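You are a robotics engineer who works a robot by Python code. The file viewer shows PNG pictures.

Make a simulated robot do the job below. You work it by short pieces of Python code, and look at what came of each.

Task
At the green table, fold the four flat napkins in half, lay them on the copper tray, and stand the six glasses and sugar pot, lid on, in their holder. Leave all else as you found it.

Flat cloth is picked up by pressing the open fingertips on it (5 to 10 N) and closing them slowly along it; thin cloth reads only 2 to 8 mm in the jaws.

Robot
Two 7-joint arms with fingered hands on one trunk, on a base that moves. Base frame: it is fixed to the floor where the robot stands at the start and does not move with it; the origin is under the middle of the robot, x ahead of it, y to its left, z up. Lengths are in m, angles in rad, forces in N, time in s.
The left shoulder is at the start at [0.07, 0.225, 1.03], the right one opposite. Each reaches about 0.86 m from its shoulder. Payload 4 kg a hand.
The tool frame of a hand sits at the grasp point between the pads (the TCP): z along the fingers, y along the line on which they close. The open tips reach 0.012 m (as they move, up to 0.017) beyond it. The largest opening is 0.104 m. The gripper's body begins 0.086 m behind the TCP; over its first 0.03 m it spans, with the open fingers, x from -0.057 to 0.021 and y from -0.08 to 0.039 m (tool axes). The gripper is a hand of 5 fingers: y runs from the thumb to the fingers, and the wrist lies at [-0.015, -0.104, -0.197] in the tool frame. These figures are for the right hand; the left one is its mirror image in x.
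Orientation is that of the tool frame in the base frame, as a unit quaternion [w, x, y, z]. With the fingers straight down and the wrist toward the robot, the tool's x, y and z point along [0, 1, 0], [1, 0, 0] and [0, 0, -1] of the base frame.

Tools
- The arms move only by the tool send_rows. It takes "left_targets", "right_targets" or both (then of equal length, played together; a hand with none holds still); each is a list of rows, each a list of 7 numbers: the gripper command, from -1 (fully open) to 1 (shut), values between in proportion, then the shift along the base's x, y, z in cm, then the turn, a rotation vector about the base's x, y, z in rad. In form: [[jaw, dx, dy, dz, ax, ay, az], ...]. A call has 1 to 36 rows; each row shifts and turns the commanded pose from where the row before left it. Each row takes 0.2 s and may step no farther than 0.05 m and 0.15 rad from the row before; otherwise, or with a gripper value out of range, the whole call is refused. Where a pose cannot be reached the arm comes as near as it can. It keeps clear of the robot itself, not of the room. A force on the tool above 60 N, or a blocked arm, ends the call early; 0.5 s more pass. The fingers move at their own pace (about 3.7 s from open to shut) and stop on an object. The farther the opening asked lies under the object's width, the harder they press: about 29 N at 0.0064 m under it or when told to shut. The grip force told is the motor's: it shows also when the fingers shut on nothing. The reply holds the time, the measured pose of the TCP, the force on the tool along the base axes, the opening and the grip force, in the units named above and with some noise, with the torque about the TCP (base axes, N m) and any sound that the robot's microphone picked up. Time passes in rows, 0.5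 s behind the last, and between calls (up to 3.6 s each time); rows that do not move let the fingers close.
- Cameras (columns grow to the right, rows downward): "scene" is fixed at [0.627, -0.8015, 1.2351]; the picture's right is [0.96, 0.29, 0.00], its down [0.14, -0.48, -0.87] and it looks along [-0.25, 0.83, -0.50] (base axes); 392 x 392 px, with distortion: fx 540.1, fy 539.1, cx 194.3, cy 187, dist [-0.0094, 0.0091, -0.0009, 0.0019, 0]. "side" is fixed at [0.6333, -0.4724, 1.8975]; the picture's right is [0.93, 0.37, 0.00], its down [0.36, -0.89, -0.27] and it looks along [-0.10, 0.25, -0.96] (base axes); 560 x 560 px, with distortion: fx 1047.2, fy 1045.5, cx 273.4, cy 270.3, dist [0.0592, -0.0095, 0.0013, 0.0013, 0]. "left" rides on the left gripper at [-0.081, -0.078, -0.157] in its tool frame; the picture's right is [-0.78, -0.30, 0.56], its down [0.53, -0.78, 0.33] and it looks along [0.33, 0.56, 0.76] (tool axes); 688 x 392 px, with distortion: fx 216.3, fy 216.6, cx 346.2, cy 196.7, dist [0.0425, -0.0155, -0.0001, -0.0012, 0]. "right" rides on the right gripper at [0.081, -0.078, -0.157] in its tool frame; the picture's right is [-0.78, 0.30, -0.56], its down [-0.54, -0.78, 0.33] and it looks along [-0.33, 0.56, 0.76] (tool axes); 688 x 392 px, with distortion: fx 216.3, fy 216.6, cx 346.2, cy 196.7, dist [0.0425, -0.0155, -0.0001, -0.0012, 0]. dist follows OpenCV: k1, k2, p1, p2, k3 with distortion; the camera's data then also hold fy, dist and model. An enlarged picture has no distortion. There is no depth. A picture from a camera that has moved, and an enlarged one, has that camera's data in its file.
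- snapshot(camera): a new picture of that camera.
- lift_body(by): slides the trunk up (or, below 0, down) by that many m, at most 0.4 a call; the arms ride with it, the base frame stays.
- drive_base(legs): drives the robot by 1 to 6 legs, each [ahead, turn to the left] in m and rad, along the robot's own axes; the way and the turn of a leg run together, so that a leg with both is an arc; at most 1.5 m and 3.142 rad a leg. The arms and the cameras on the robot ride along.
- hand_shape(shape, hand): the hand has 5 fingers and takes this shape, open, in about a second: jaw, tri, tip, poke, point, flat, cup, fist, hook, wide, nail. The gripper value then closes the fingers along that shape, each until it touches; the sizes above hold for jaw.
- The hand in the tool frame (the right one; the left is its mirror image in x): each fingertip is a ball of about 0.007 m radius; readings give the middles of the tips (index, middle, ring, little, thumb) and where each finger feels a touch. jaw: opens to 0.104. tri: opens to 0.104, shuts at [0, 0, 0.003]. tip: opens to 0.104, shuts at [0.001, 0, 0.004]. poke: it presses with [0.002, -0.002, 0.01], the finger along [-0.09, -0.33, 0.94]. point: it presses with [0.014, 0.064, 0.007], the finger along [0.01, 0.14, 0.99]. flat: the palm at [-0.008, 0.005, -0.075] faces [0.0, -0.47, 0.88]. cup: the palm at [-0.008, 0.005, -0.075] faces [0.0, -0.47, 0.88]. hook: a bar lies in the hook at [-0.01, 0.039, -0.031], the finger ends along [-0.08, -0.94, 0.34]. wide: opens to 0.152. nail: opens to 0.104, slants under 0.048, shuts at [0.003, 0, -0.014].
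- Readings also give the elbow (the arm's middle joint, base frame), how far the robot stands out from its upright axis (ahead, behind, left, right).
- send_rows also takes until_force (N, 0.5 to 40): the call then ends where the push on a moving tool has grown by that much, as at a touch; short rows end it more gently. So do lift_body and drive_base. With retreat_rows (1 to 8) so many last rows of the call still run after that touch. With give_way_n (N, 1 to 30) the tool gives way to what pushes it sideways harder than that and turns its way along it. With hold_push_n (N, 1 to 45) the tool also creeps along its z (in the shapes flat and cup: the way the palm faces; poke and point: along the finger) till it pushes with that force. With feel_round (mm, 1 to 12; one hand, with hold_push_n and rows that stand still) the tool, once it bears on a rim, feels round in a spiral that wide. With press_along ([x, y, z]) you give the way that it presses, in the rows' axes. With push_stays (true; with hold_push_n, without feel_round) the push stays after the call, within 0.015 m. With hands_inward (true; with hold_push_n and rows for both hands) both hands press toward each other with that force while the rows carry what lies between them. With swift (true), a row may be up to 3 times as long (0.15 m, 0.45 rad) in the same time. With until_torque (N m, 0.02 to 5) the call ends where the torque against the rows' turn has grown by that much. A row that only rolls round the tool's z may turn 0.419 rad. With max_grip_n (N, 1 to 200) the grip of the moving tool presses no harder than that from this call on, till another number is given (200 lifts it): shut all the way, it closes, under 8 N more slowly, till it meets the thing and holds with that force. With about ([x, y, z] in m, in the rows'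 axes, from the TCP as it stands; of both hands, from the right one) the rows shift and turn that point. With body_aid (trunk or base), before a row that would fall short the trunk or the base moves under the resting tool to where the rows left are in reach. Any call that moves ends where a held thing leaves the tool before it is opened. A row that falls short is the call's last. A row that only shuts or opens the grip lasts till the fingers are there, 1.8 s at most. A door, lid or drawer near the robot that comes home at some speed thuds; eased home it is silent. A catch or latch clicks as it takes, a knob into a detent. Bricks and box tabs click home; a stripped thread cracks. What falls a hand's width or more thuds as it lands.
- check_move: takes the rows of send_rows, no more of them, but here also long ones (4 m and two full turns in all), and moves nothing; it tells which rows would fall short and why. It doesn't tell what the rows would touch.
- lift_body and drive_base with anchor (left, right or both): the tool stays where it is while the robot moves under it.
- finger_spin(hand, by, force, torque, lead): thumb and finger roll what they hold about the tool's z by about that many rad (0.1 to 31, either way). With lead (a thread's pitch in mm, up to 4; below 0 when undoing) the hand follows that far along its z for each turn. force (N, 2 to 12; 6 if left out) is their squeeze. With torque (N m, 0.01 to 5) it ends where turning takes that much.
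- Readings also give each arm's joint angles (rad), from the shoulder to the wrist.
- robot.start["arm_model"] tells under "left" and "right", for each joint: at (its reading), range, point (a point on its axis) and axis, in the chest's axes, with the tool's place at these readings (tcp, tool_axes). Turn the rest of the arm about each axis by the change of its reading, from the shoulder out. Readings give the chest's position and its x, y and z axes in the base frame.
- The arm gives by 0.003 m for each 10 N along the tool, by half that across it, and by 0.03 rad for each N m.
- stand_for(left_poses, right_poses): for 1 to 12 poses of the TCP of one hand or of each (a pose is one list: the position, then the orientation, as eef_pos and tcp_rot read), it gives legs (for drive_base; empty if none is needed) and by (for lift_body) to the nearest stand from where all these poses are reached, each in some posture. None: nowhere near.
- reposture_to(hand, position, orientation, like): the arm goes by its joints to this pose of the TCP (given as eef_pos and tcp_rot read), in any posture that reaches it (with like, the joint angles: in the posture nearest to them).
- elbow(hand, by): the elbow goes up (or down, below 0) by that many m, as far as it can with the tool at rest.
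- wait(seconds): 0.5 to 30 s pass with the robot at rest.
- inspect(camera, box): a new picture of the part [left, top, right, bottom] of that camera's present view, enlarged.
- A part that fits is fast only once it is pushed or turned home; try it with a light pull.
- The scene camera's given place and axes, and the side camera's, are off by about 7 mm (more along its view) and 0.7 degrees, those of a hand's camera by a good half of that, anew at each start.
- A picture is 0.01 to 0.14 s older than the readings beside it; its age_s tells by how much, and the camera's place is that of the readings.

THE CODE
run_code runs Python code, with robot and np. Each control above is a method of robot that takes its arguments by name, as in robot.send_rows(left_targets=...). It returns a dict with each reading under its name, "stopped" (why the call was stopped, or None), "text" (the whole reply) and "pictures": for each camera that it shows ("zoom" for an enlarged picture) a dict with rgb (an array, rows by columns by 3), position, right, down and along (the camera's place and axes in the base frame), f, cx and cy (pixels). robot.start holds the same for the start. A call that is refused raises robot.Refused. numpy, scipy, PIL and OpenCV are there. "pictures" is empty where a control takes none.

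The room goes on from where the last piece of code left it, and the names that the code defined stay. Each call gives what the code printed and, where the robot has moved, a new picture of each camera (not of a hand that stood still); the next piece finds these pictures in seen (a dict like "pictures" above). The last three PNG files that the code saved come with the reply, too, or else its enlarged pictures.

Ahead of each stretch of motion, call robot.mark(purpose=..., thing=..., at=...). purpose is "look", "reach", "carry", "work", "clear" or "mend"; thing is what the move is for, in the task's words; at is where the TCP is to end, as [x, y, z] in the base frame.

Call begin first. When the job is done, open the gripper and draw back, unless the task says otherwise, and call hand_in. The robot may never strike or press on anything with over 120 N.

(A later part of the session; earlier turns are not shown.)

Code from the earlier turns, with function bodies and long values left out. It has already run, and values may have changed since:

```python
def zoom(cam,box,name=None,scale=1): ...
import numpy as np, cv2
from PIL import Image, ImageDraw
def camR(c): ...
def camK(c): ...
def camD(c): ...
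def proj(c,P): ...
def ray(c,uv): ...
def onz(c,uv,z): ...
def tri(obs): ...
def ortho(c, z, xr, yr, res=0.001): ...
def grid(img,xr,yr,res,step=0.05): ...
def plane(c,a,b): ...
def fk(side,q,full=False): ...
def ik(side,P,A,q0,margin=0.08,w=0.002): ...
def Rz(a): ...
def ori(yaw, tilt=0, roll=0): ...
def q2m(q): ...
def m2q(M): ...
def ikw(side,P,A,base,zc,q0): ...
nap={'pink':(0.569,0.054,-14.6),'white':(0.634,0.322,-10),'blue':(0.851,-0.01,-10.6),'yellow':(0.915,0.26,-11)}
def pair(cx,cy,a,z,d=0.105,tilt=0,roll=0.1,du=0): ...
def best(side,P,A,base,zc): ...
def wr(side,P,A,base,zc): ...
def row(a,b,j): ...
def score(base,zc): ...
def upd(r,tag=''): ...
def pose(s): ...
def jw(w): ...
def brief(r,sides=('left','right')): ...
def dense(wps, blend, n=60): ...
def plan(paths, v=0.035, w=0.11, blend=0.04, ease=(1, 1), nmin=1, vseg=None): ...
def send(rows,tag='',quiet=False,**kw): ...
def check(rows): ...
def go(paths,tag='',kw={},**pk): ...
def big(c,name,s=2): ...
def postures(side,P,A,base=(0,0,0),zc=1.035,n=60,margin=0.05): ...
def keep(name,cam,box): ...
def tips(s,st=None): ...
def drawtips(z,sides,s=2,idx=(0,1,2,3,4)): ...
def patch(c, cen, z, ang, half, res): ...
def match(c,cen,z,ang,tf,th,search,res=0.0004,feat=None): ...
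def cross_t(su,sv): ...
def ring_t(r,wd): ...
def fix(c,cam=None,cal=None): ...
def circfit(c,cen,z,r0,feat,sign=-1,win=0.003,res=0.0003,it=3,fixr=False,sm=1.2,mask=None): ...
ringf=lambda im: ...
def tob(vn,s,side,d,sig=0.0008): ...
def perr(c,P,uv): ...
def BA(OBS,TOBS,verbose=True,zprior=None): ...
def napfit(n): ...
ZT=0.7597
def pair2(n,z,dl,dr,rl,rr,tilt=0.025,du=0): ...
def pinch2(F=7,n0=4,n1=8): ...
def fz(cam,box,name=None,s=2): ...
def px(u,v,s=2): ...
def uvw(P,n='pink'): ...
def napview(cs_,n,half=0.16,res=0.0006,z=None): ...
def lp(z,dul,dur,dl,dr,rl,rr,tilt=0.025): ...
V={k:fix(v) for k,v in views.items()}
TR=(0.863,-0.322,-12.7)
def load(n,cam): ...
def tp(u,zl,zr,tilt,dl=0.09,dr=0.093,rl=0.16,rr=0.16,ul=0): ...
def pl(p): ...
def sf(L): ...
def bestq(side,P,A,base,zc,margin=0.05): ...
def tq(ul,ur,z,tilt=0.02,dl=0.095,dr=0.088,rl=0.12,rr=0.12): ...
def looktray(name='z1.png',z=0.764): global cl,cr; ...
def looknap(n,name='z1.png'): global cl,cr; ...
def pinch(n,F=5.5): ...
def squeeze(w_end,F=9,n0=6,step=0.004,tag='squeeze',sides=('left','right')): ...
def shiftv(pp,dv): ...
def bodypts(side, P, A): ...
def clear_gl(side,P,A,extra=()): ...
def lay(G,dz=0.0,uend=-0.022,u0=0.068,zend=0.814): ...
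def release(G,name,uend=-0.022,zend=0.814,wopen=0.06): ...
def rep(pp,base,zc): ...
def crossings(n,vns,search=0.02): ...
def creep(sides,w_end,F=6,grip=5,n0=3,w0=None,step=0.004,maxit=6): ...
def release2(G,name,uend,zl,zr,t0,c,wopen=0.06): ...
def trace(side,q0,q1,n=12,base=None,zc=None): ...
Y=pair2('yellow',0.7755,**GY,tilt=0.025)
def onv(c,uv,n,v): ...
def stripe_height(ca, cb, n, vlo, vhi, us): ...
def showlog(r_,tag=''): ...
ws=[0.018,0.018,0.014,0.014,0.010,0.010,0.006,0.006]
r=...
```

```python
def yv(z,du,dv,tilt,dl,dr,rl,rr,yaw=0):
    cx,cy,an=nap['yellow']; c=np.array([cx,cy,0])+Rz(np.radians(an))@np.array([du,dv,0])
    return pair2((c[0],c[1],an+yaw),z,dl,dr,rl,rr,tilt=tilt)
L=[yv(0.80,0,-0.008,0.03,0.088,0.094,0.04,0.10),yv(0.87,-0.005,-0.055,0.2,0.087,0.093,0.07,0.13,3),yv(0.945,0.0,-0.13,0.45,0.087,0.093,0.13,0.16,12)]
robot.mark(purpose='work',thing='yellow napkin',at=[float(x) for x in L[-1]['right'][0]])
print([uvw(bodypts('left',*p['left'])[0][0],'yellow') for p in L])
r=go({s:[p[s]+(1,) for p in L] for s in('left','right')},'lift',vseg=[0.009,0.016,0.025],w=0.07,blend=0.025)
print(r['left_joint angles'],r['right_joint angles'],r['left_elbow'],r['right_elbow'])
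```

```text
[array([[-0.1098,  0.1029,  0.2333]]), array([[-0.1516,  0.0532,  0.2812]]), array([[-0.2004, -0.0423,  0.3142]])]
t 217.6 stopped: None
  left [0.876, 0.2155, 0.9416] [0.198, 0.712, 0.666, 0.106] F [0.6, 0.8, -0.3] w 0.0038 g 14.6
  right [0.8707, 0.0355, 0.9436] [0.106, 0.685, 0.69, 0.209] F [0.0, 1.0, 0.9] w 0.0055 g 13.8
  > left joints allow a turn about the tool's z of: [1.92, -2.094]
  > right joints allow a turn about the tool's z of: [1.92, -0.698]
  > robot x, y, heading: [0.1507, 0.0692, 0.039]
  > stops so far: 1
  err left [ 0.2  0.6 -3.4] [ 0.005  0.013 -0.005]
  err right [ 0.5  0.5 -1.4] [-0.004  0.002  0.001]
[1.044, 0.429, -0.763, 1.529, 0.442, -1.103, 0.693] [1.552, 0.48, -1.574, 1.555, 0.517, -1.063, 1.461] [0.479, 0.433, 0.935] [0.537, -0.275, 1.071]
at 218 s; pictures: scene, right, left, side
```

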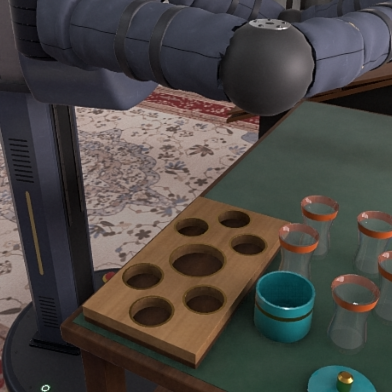

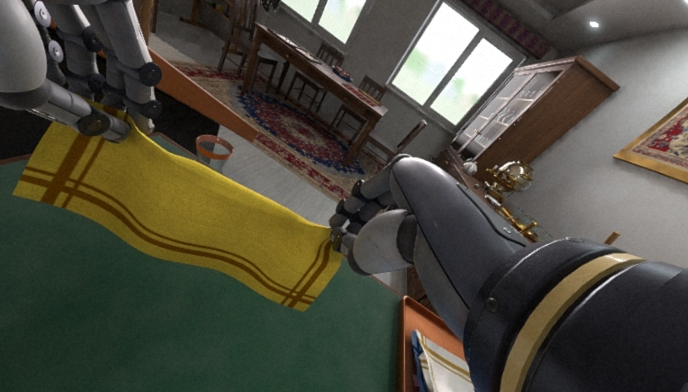

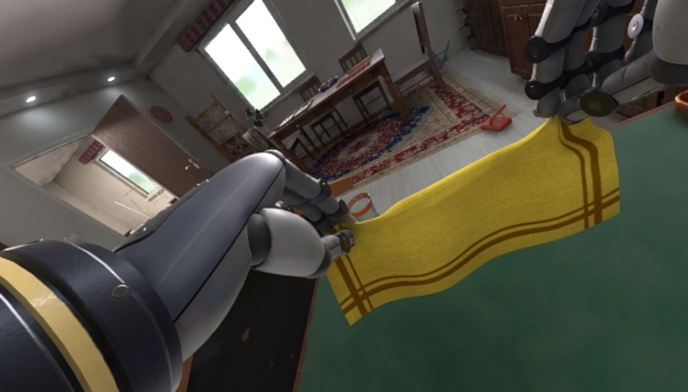

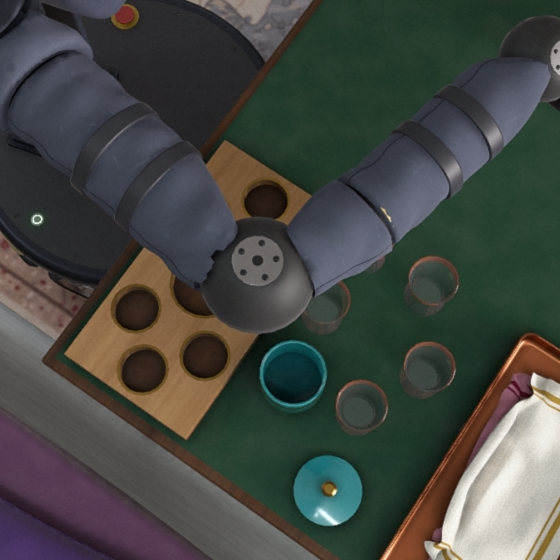

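```python
cl=fix(dict(seen['left'],cam='left')); cr=fix(dict(seen['right'],cam='right'))
Pl,Al=pose('left'); Pr,Ar=pose('right'); mid=(Pl+Pr)/2; fr=(mid[0],mid[1],np.degrees(np.arctan2(*(Pl-Pr)[[1,0]]))-90)
for nm,a,b in[('cornerL',(351,326),(13,196)),('cornerR',(620,211),(305,311)),('crossL',(357,300),(55,184)),('crossR',(597,208),(297,295))]:
    P,e=tri([(cl,a),(cr,b)]); print(nm,uvw(P,fr)-[0,0,mid[2]-ZT],np.round(e,4))
```

```text
cornerL [[-0.0266  0.1377 -0.0848]] [0.0001 0.0001]
cornerR [[-0.0151 -0.1083 -0.1004]] [0.0004 0.0004]
crossL [[-0.0148  0.1193 -0.0684]] [0.0004 0.0004]
crossR [[-0.0158 -0.0897 -0.0813]] [0.0014 0.0014]
at 218 s; pictures: none, as the robot has not moved
```

```python
G=dict(dl=0.080,dr=0.100,rl=0.14,rr=0.17)
H=tp(0.06,0.898,0.905,0.9,**G)
print(rep(H,(0.1535,0.0697,-0.385),1.08),[clear_gl(s,*H[s]) for s in H])
robot.mark(purpose='carry',thing='yellow napkin',at=[float(x) for x in H['right'][0]])
r=upd(robot.drive_base(legs=[[0,-0.42]]),'drive'); brief(r)
assert not r['stopped']
r=go({s:[H[s]+(1,)] for s in H},'hover',v=0.022,w=0.07)
print(r['left_joint angles'],r['right_joint angles'],r['left_elbow'],r['right_elbow'])
cl=fix(dict(robot.snapshot(camera='left')['pictures']['left'],cam='left')); cr=fix(dict(robot.snapshot(camera='right')['pictures']['right'],cam='right'))
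big(cl,'a.png',2); big(cr,'b.png',2)
```

```text
0.621/0 0.622/0 [(np.float64(0.06), 'g2'), (np.float64(0.094), 'g5')]
t 219.7 stopped: None
  left [0.8728, -0.0925, 0.9418] [0.219, 0.834, 0.502, 0.065] F [0.0, 0.9, -1.1] w 0.0038 g 14.1
  right [0.7939, -0.2542, 0.9439] [0.147, 0.814, 0.532, 0.183] F [0.6, 1.1, 1.0] w 0.0055 g 13.9
  > robot x, y, heading: [0.1495, 0.068, -0.385]
  > stops so far: 1
t 223.1 stopped: None
  left [0.9381, -0.2574, 0.8979] [0.378, 0.72, 0.537, 0.223] F [1.4, 1.6, -0.7] w 0.0038 g 14.0
  right [0.8988, -0.4326, 0.9045] [0.29, 0.677, 0.59, 0.331] F [1.2, -1.1, 1.5] w 0.0055 g 14.2
  > left joints allow a turn about the tool's z of: [1.396, -0.349]
  > right joints allow a turn about the tool's z of: [1.571, -0.349]
  > robot x, y, heading: [0.1495, 0.068, -0.385]
  > stops so far: 1
  err left [-1.  -0.3 -0.1] [ 0.001 -0.002  0.001]
  err right [-0.7  0.1 -0.5] [0.001 0.    0.003]
[1.162, -0.134, -1.035, 0.588, -0.724, -0.675, 1.7] [1.175, 0.311, -0.934, 0.597, -0.361, 0.122, 1.412] [0.558, 0.084, 0.957] [0.379, -0.355, 0.964]
at 225 s; pictures: scene, right, left, side, a.png, b.png
```

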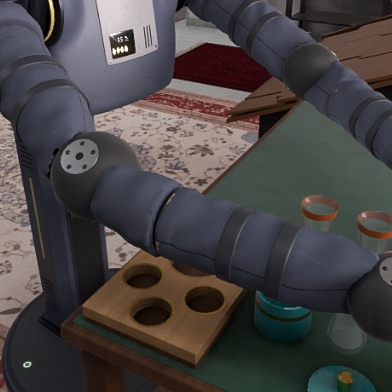

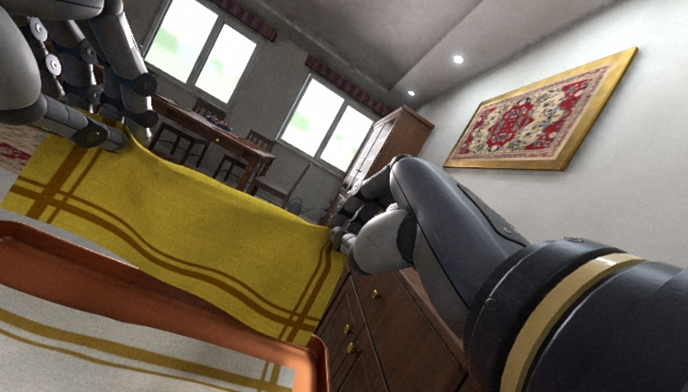

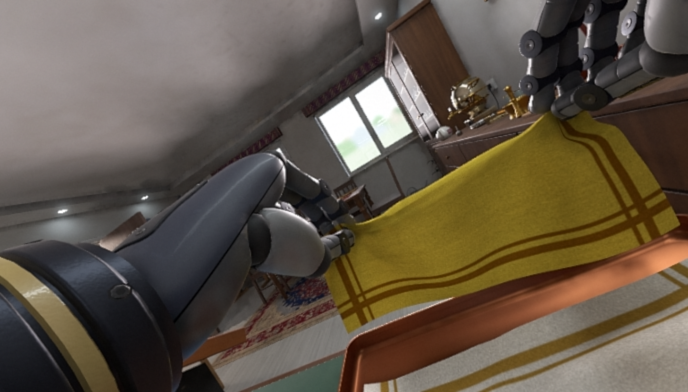

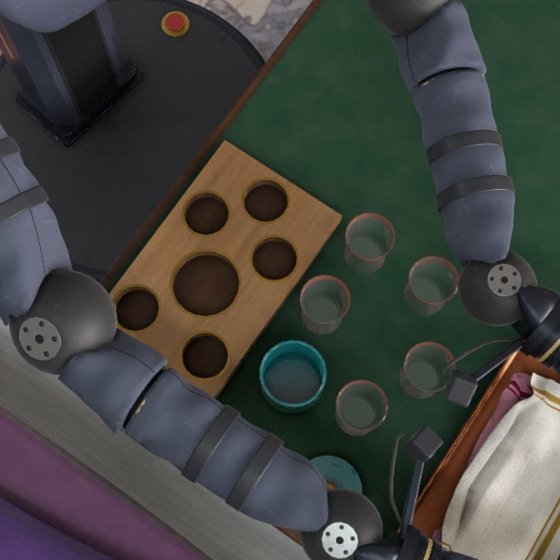

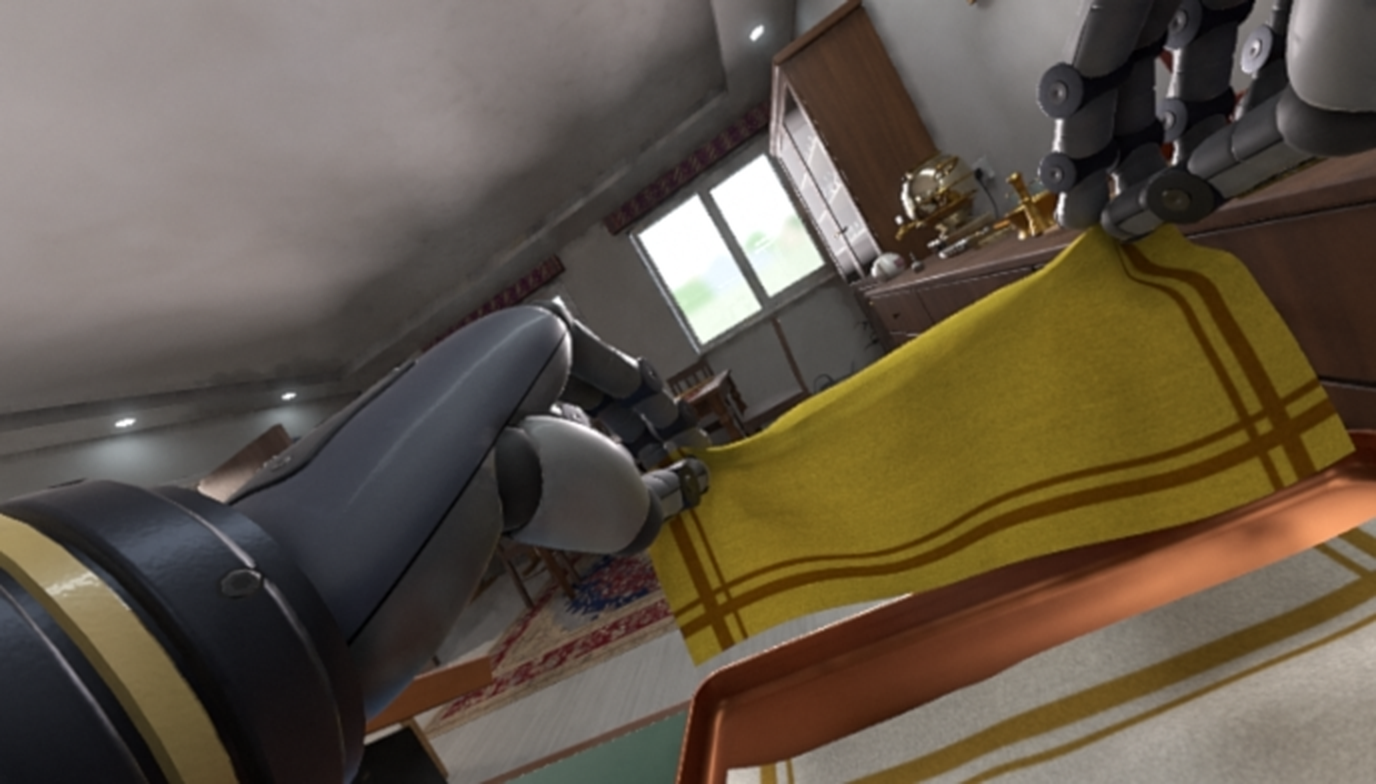

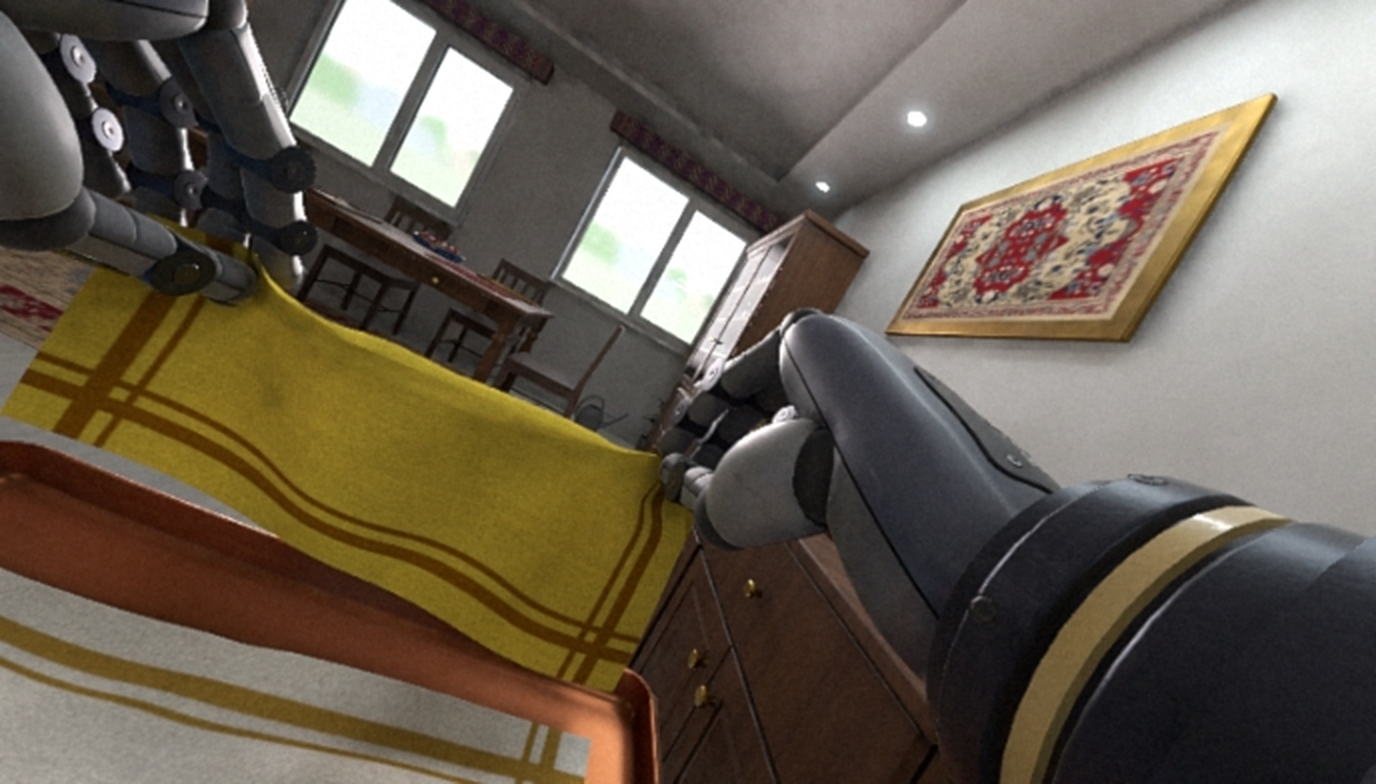

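```python
for nm,a,b in[('cornerL',(695,666),(2,412)),('crossL',(712,610),(92,397)),('crossR',(1285,432),(592,648))]:
    P,e=tri([(cl,px(*a)),(cr,px(*b))]); print(nm,uvw(P,TR),np.round(e,4))
```

```text
cornerL [[0.0628 0.1278 0.0526]] [0.0001 0.0001]
crossL [[0.0703 0.1094 0.0686]] [0.001 0.001]
crossR [[ 0.0485 -0.1022  0.0619]] [0.0001 0.0001]
at 225 s; pictures: none, as the robot has not moved
```

```python
W=[tp(0.062,0.868,0.880,0.89,**G),tp(0.035,0.853,0.858,0.80,**G),tp(0.0,0.842,0.842,0.69,**G),tp(-0.04,0.832,0.826,0.56,**G)]
print([[clear_gl(s,*w_[s]) for s in w_] for w_ in W])
robot.mark(purpose='carry',thing='yellow napkin',at=[float(x) for x in W[-1]['right'][0]])
r=go({s:[w_[s]+(1,) for w_ in W] for s in('left','right')},'lay',v=0.011,w=0.05,blend=0.015)
print(r['left_joint angles'],r['right_joint angles'],r['left_elbow'],r['right_elbow'])
za=fz('left',(470,60,660,220),'a.png',1.5); zb=fz('right',(20,60,210,220),'b.png',1.5); looktray('z1.png',0.778)
```

```text
[[(np.float64(0.035), 'g2'), (np.float64(0.074), 'g5')], [(np.float64(0.033), 'g2'), (np.float64(0.062), 'g5')], [(np.float64(0.041), 'g2'), (np.float64(0.064), 'g5')], [(np.float64(0.033), 'g4'), (np.float64(0.071), 'g5')]]
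t 229.6 stopped: None
  left [0.8412, -0.2357, 0.8323] [0.257, 0.761, 0.584, 0.119] F [0.6, 2.5, 0.8] w 0.0038 g 14.0
  right [0.8029, -0.4111, 0.826] [0.164, 0.734, 0.615, 0.236] F [0.5, 0.3, 1.2] w 0.0055 g 13.6
  > left joints allow a turn about the tool's z of: [1.047, -0.873]
  > right joints allow a turn about the tool's z of: [2.094, -1.047]
  > robot x, y, heading: [0.1495, 0.068, -0.385]
  > stops so far: 1
  err left [-0.4 -0.5  0.3] [-0.     0.002 -0.   ]
  err right [ 0.9 -0.3  0. ] [ 0.001 -0.    -0.003]
[1.107, 0.07, -1.243, 1.124, -0.103, -1.061, 1.438] [1.44, 0.653, -1.833, 1.168, 0.077, -0.208, 1.765] [0.578, 0.146, 0.934] [0.316, -0.437, 1.035]
at 230 s; pictures: scene, right, left, side, a.png, b.png, z1.png
```

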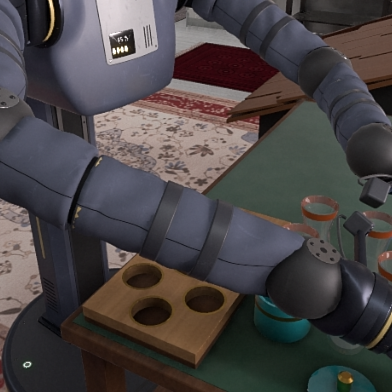

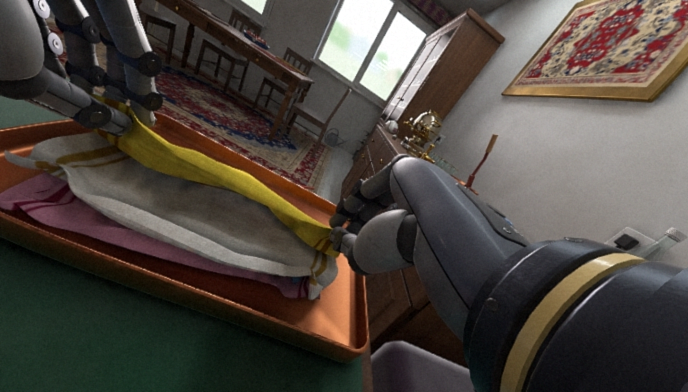

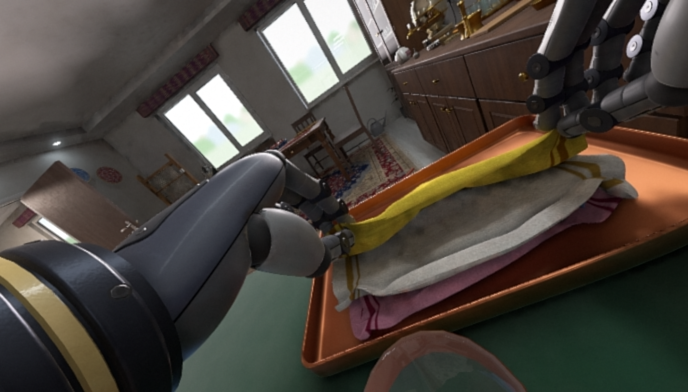

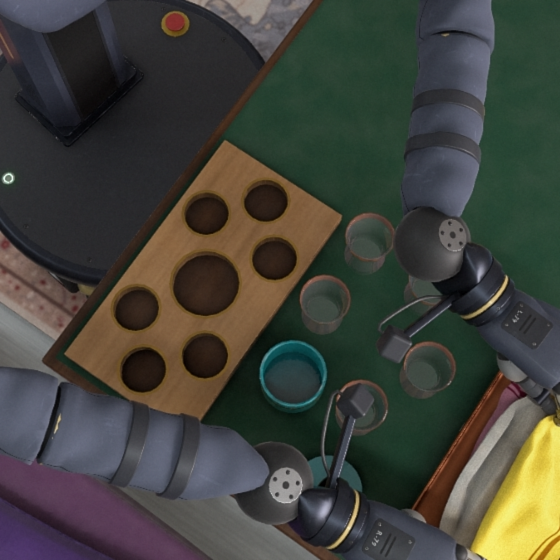

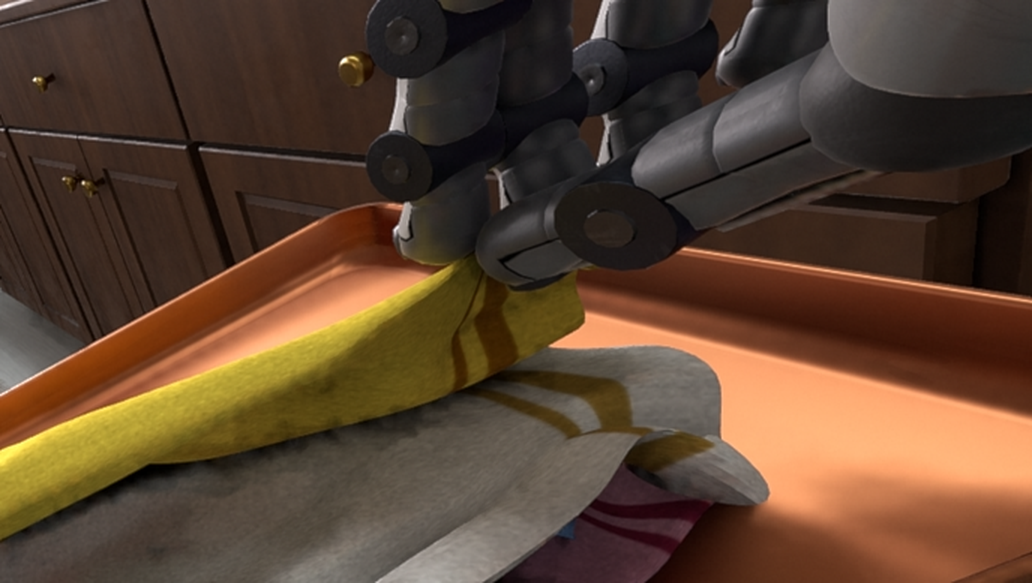

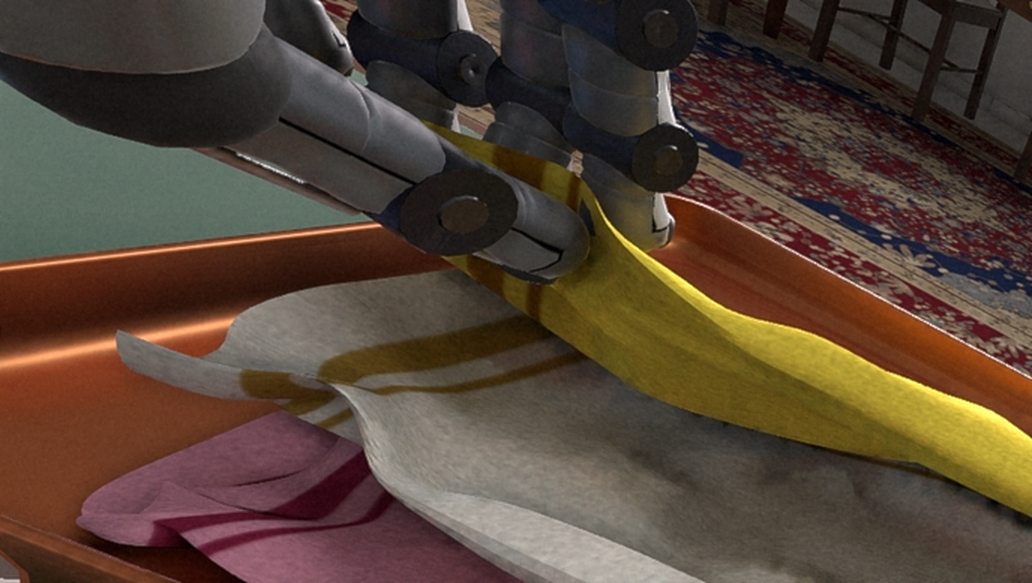

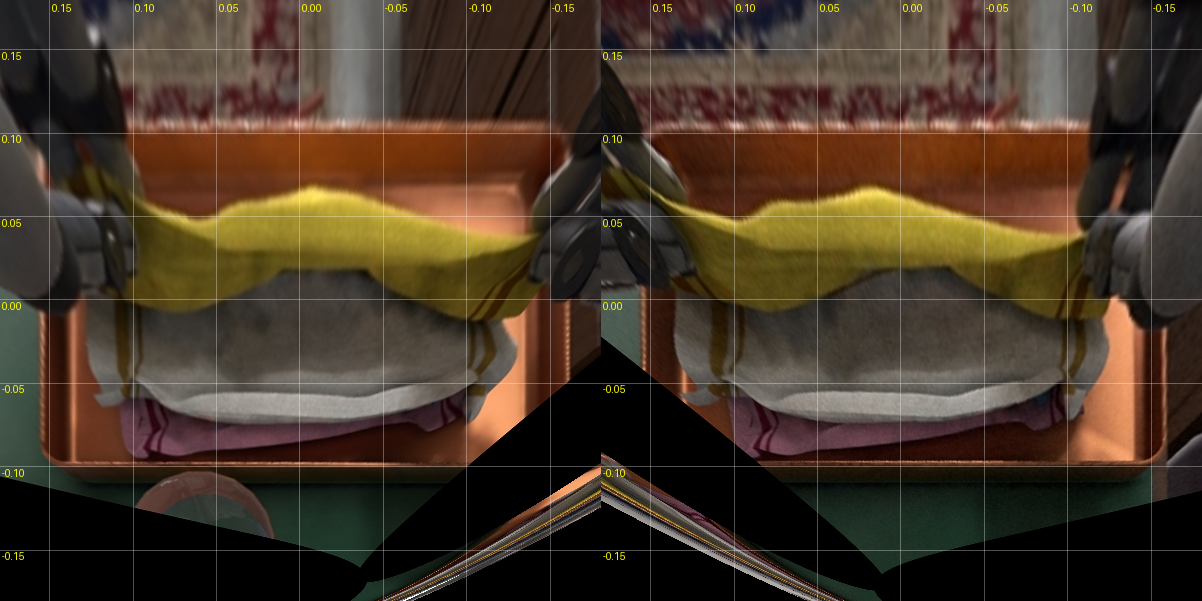

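```python
za=fz('left',(390,160,500,230),'a.png',1.5); zb=fz('right',(170,150,290,230),'b.png',1.5)
for n,z in(('a.png',za),('b.png',zb)):
    Image.fromarray((255*(z['rgb']/255.)**0.55).astype('u1')).resize((1032,int(z['rgb'].shape[0]*1.5)),Image.LANCZOS).save(n)
```

```text
at 230 s; pictures: a.png, b.png
```

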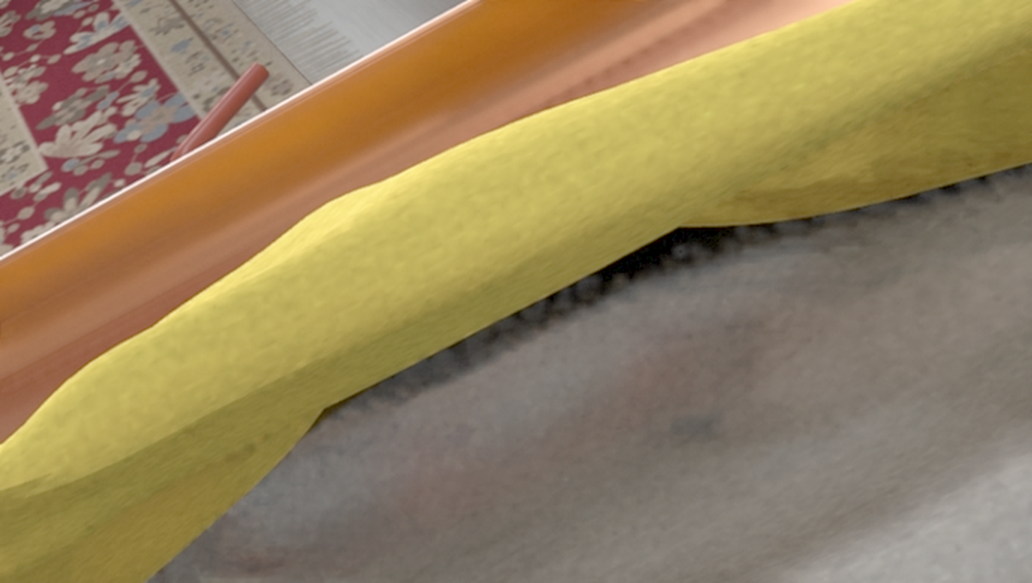

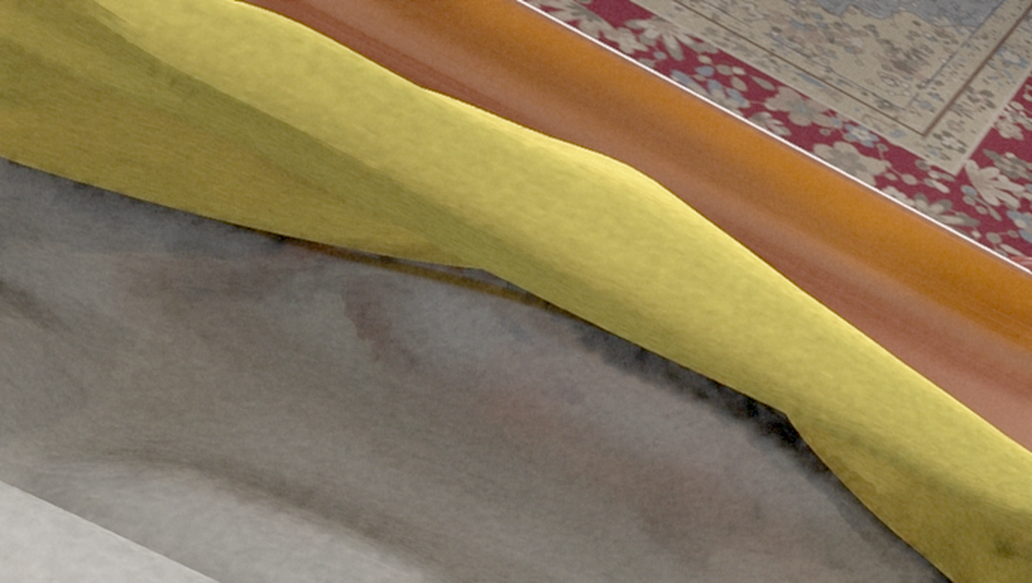

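```python
c=tp(-0.075,0.925,0.925,0.1,dl=0.115,dr=0.10,rl=0.05,rr=0.12)
r=release2(G,'yellow',-0.04,0.832,0.826,0.56,c,wopen=0.066)
print(r['left_joint angles'],r['right_joint angles'],r['left_elbow'],r['right_elbow'])
looktray('z1.png',0.778)
za=fz('left',(340,90,600,300),'a.png',1.6); zb=fz('right',(100,110,360,300),'b.png',1.6)
```

```text
[(np.float64(0.033), 'g4'), (np.float64(0.049), 'g4'), (np.float64(0.147), 'g2')]
t 235.6 stopped: None
  left [0.8163, -0.1925, 0.9239] [0.056, 0.78, 0.623, 0.014] F [0.3, 0.1, -0.3] w 0.0641 g 0.2
  right [0.7681, -0.4038, 0.9243] [0.002, 0.777, 0.625, 0.079] F [0.1, 0.7, 0.7] w 0.0672 g 0.1
  > left joints allow a turn about the tool's z of: [1.571, -0.873]
  > right joints allow a turn about the tool's z of: [1.571, -0.873]
  > robot x, y, heading: [0.1495, 0.068, -0.385]
  > stops so far: 1
[1.33, 0.07, -1.042, 1.127, 0.49, -1.47, 1.011] [1.6, 0.614, -1.548, 1.112, 1.398, -0.88, 0.433] [0.602, 0.139, 1.01] [0.329, -0.431, 1.088]
at 236 s; pictures: scene, right, left, side, z1.png, a.png, b.png
```

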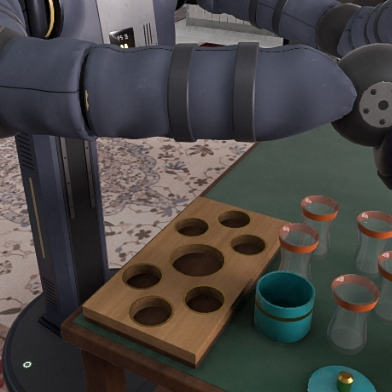

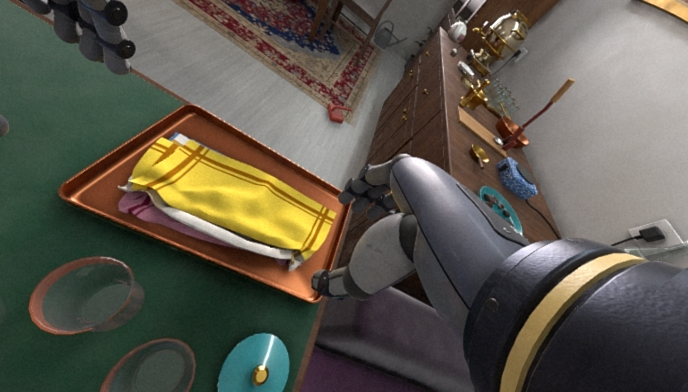

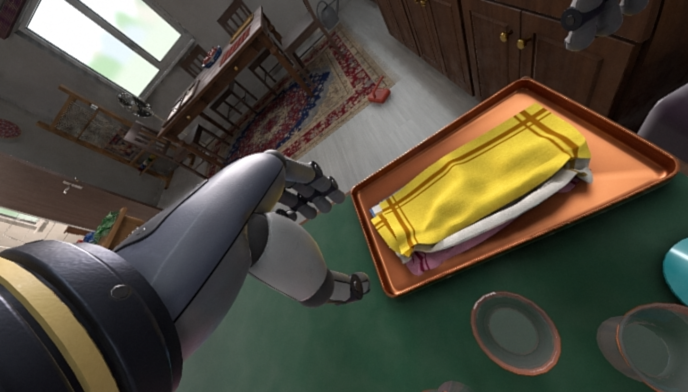

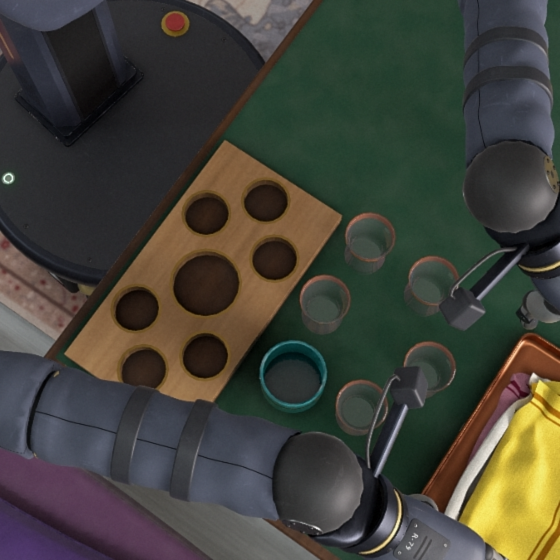

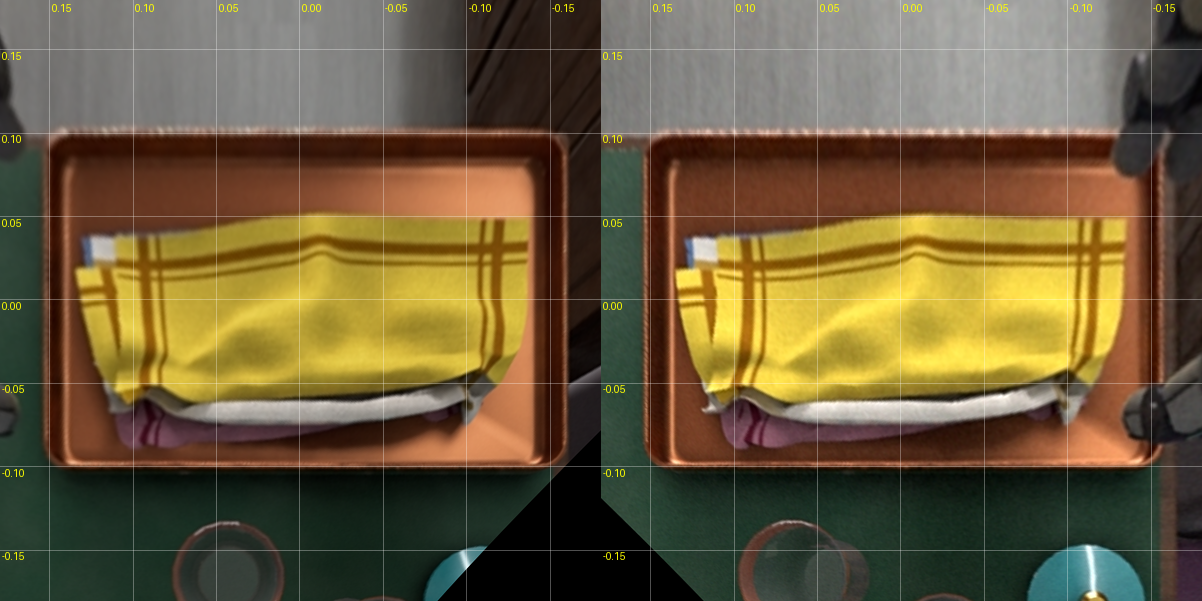

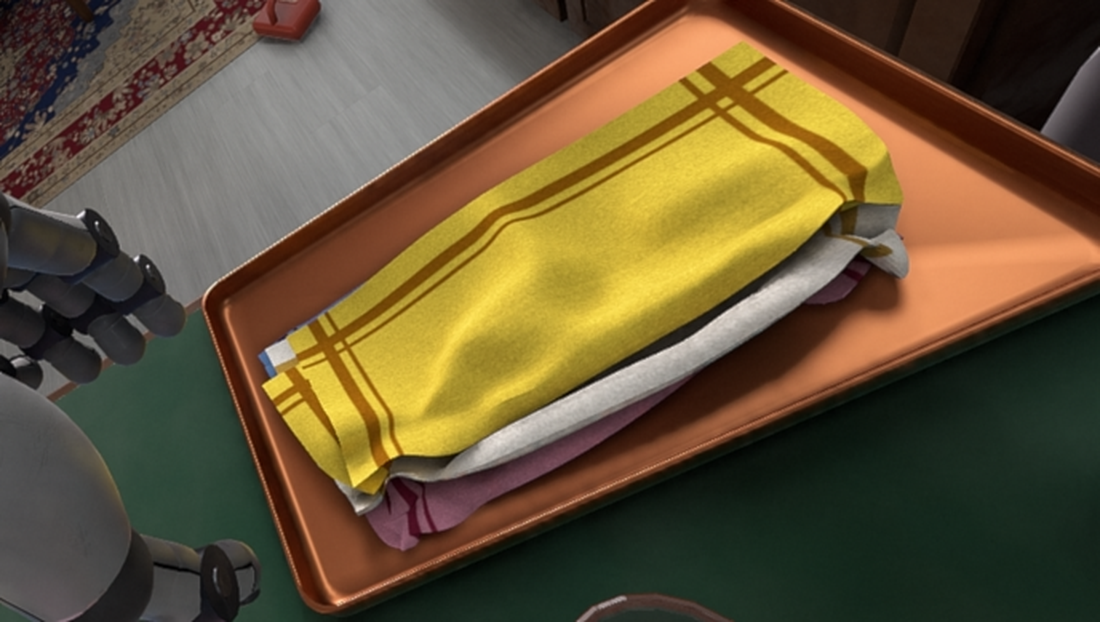

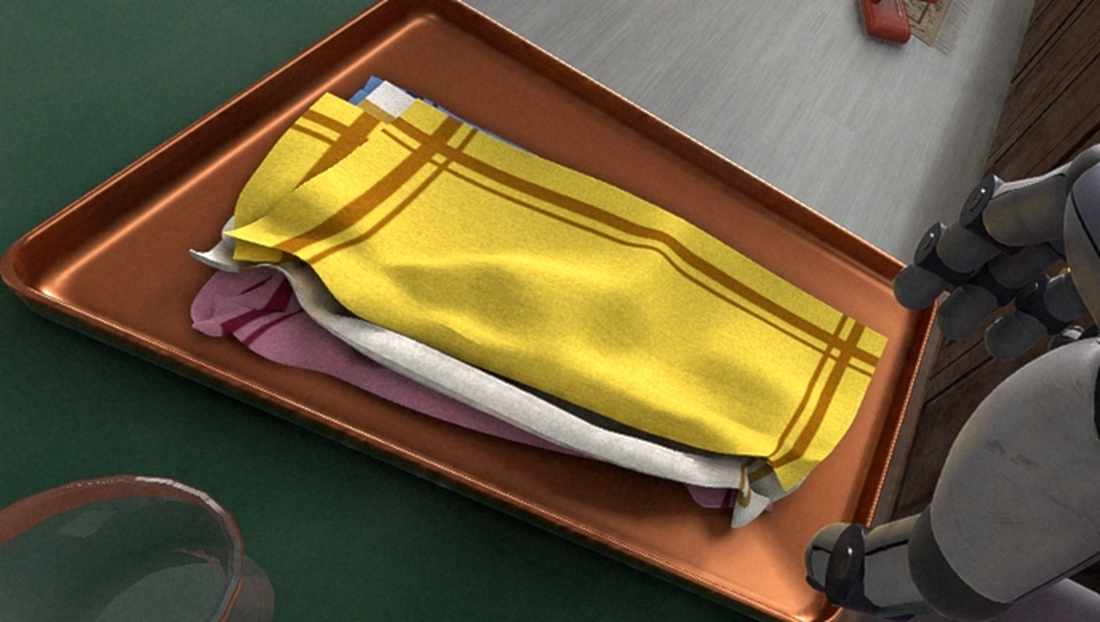

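```python
V['l_t']=cl; V['r_t']=cr
V['l_tz']=fz('left',(450,270,688,392)); V['r_tz']=fz('right',(10,240,310,392))
V['sc_g5']=fz('scene',(318,268,392,358),'a.png',2.4)
V['sc_pot']=fz('scene',(245,260,325,345),'b.png',2.4)
V['sc_lid']=fz('scene',(295,322,392,392))
V['sd_pot']=fz('side',(245,325,345,425)); V['sd_g']=fz('side',(285,200,475,340))
big(V['r_g6'],'c.png',1.5)
print(V['sc_g5']['rgb'].shape,list(V))
```

```text
(392, 392, 3) ['left0', 'right0', 'scene0', 'side0', 'left1', 'right1', 'side_holderL', 'side_holderR', 'side_glA', 'side_glB', 'side_pink', 'scene_holder', 'scene_gl', 'scene_nap', 'r0_holder', 'r0_gl', 'r0_pink', 'l1_pink', 'l1_far', 'l1_g6', 'l1_white', 'r1_pink', 'r1_far', 'r1_holder', 'l2_g6', 'r2_g6', 'l2_yel', 'r2_yel', 'scene_white', 'side_white', 'l2_roof', 'r2_roof', 'l_w', 'r_w', 'l_wz', 'r_wz', 'scene_w', 'l_y', 'r_y', 'l_g6', 'r_g6', 'l_t', 'r_t', 'l_tz', 'r_tz', 'sc_g5', 'sc_pot', 'sc_lid', 'sd_pot', 'sd_g']
at 236 s; pictures: a.png, b.png, c.png
```

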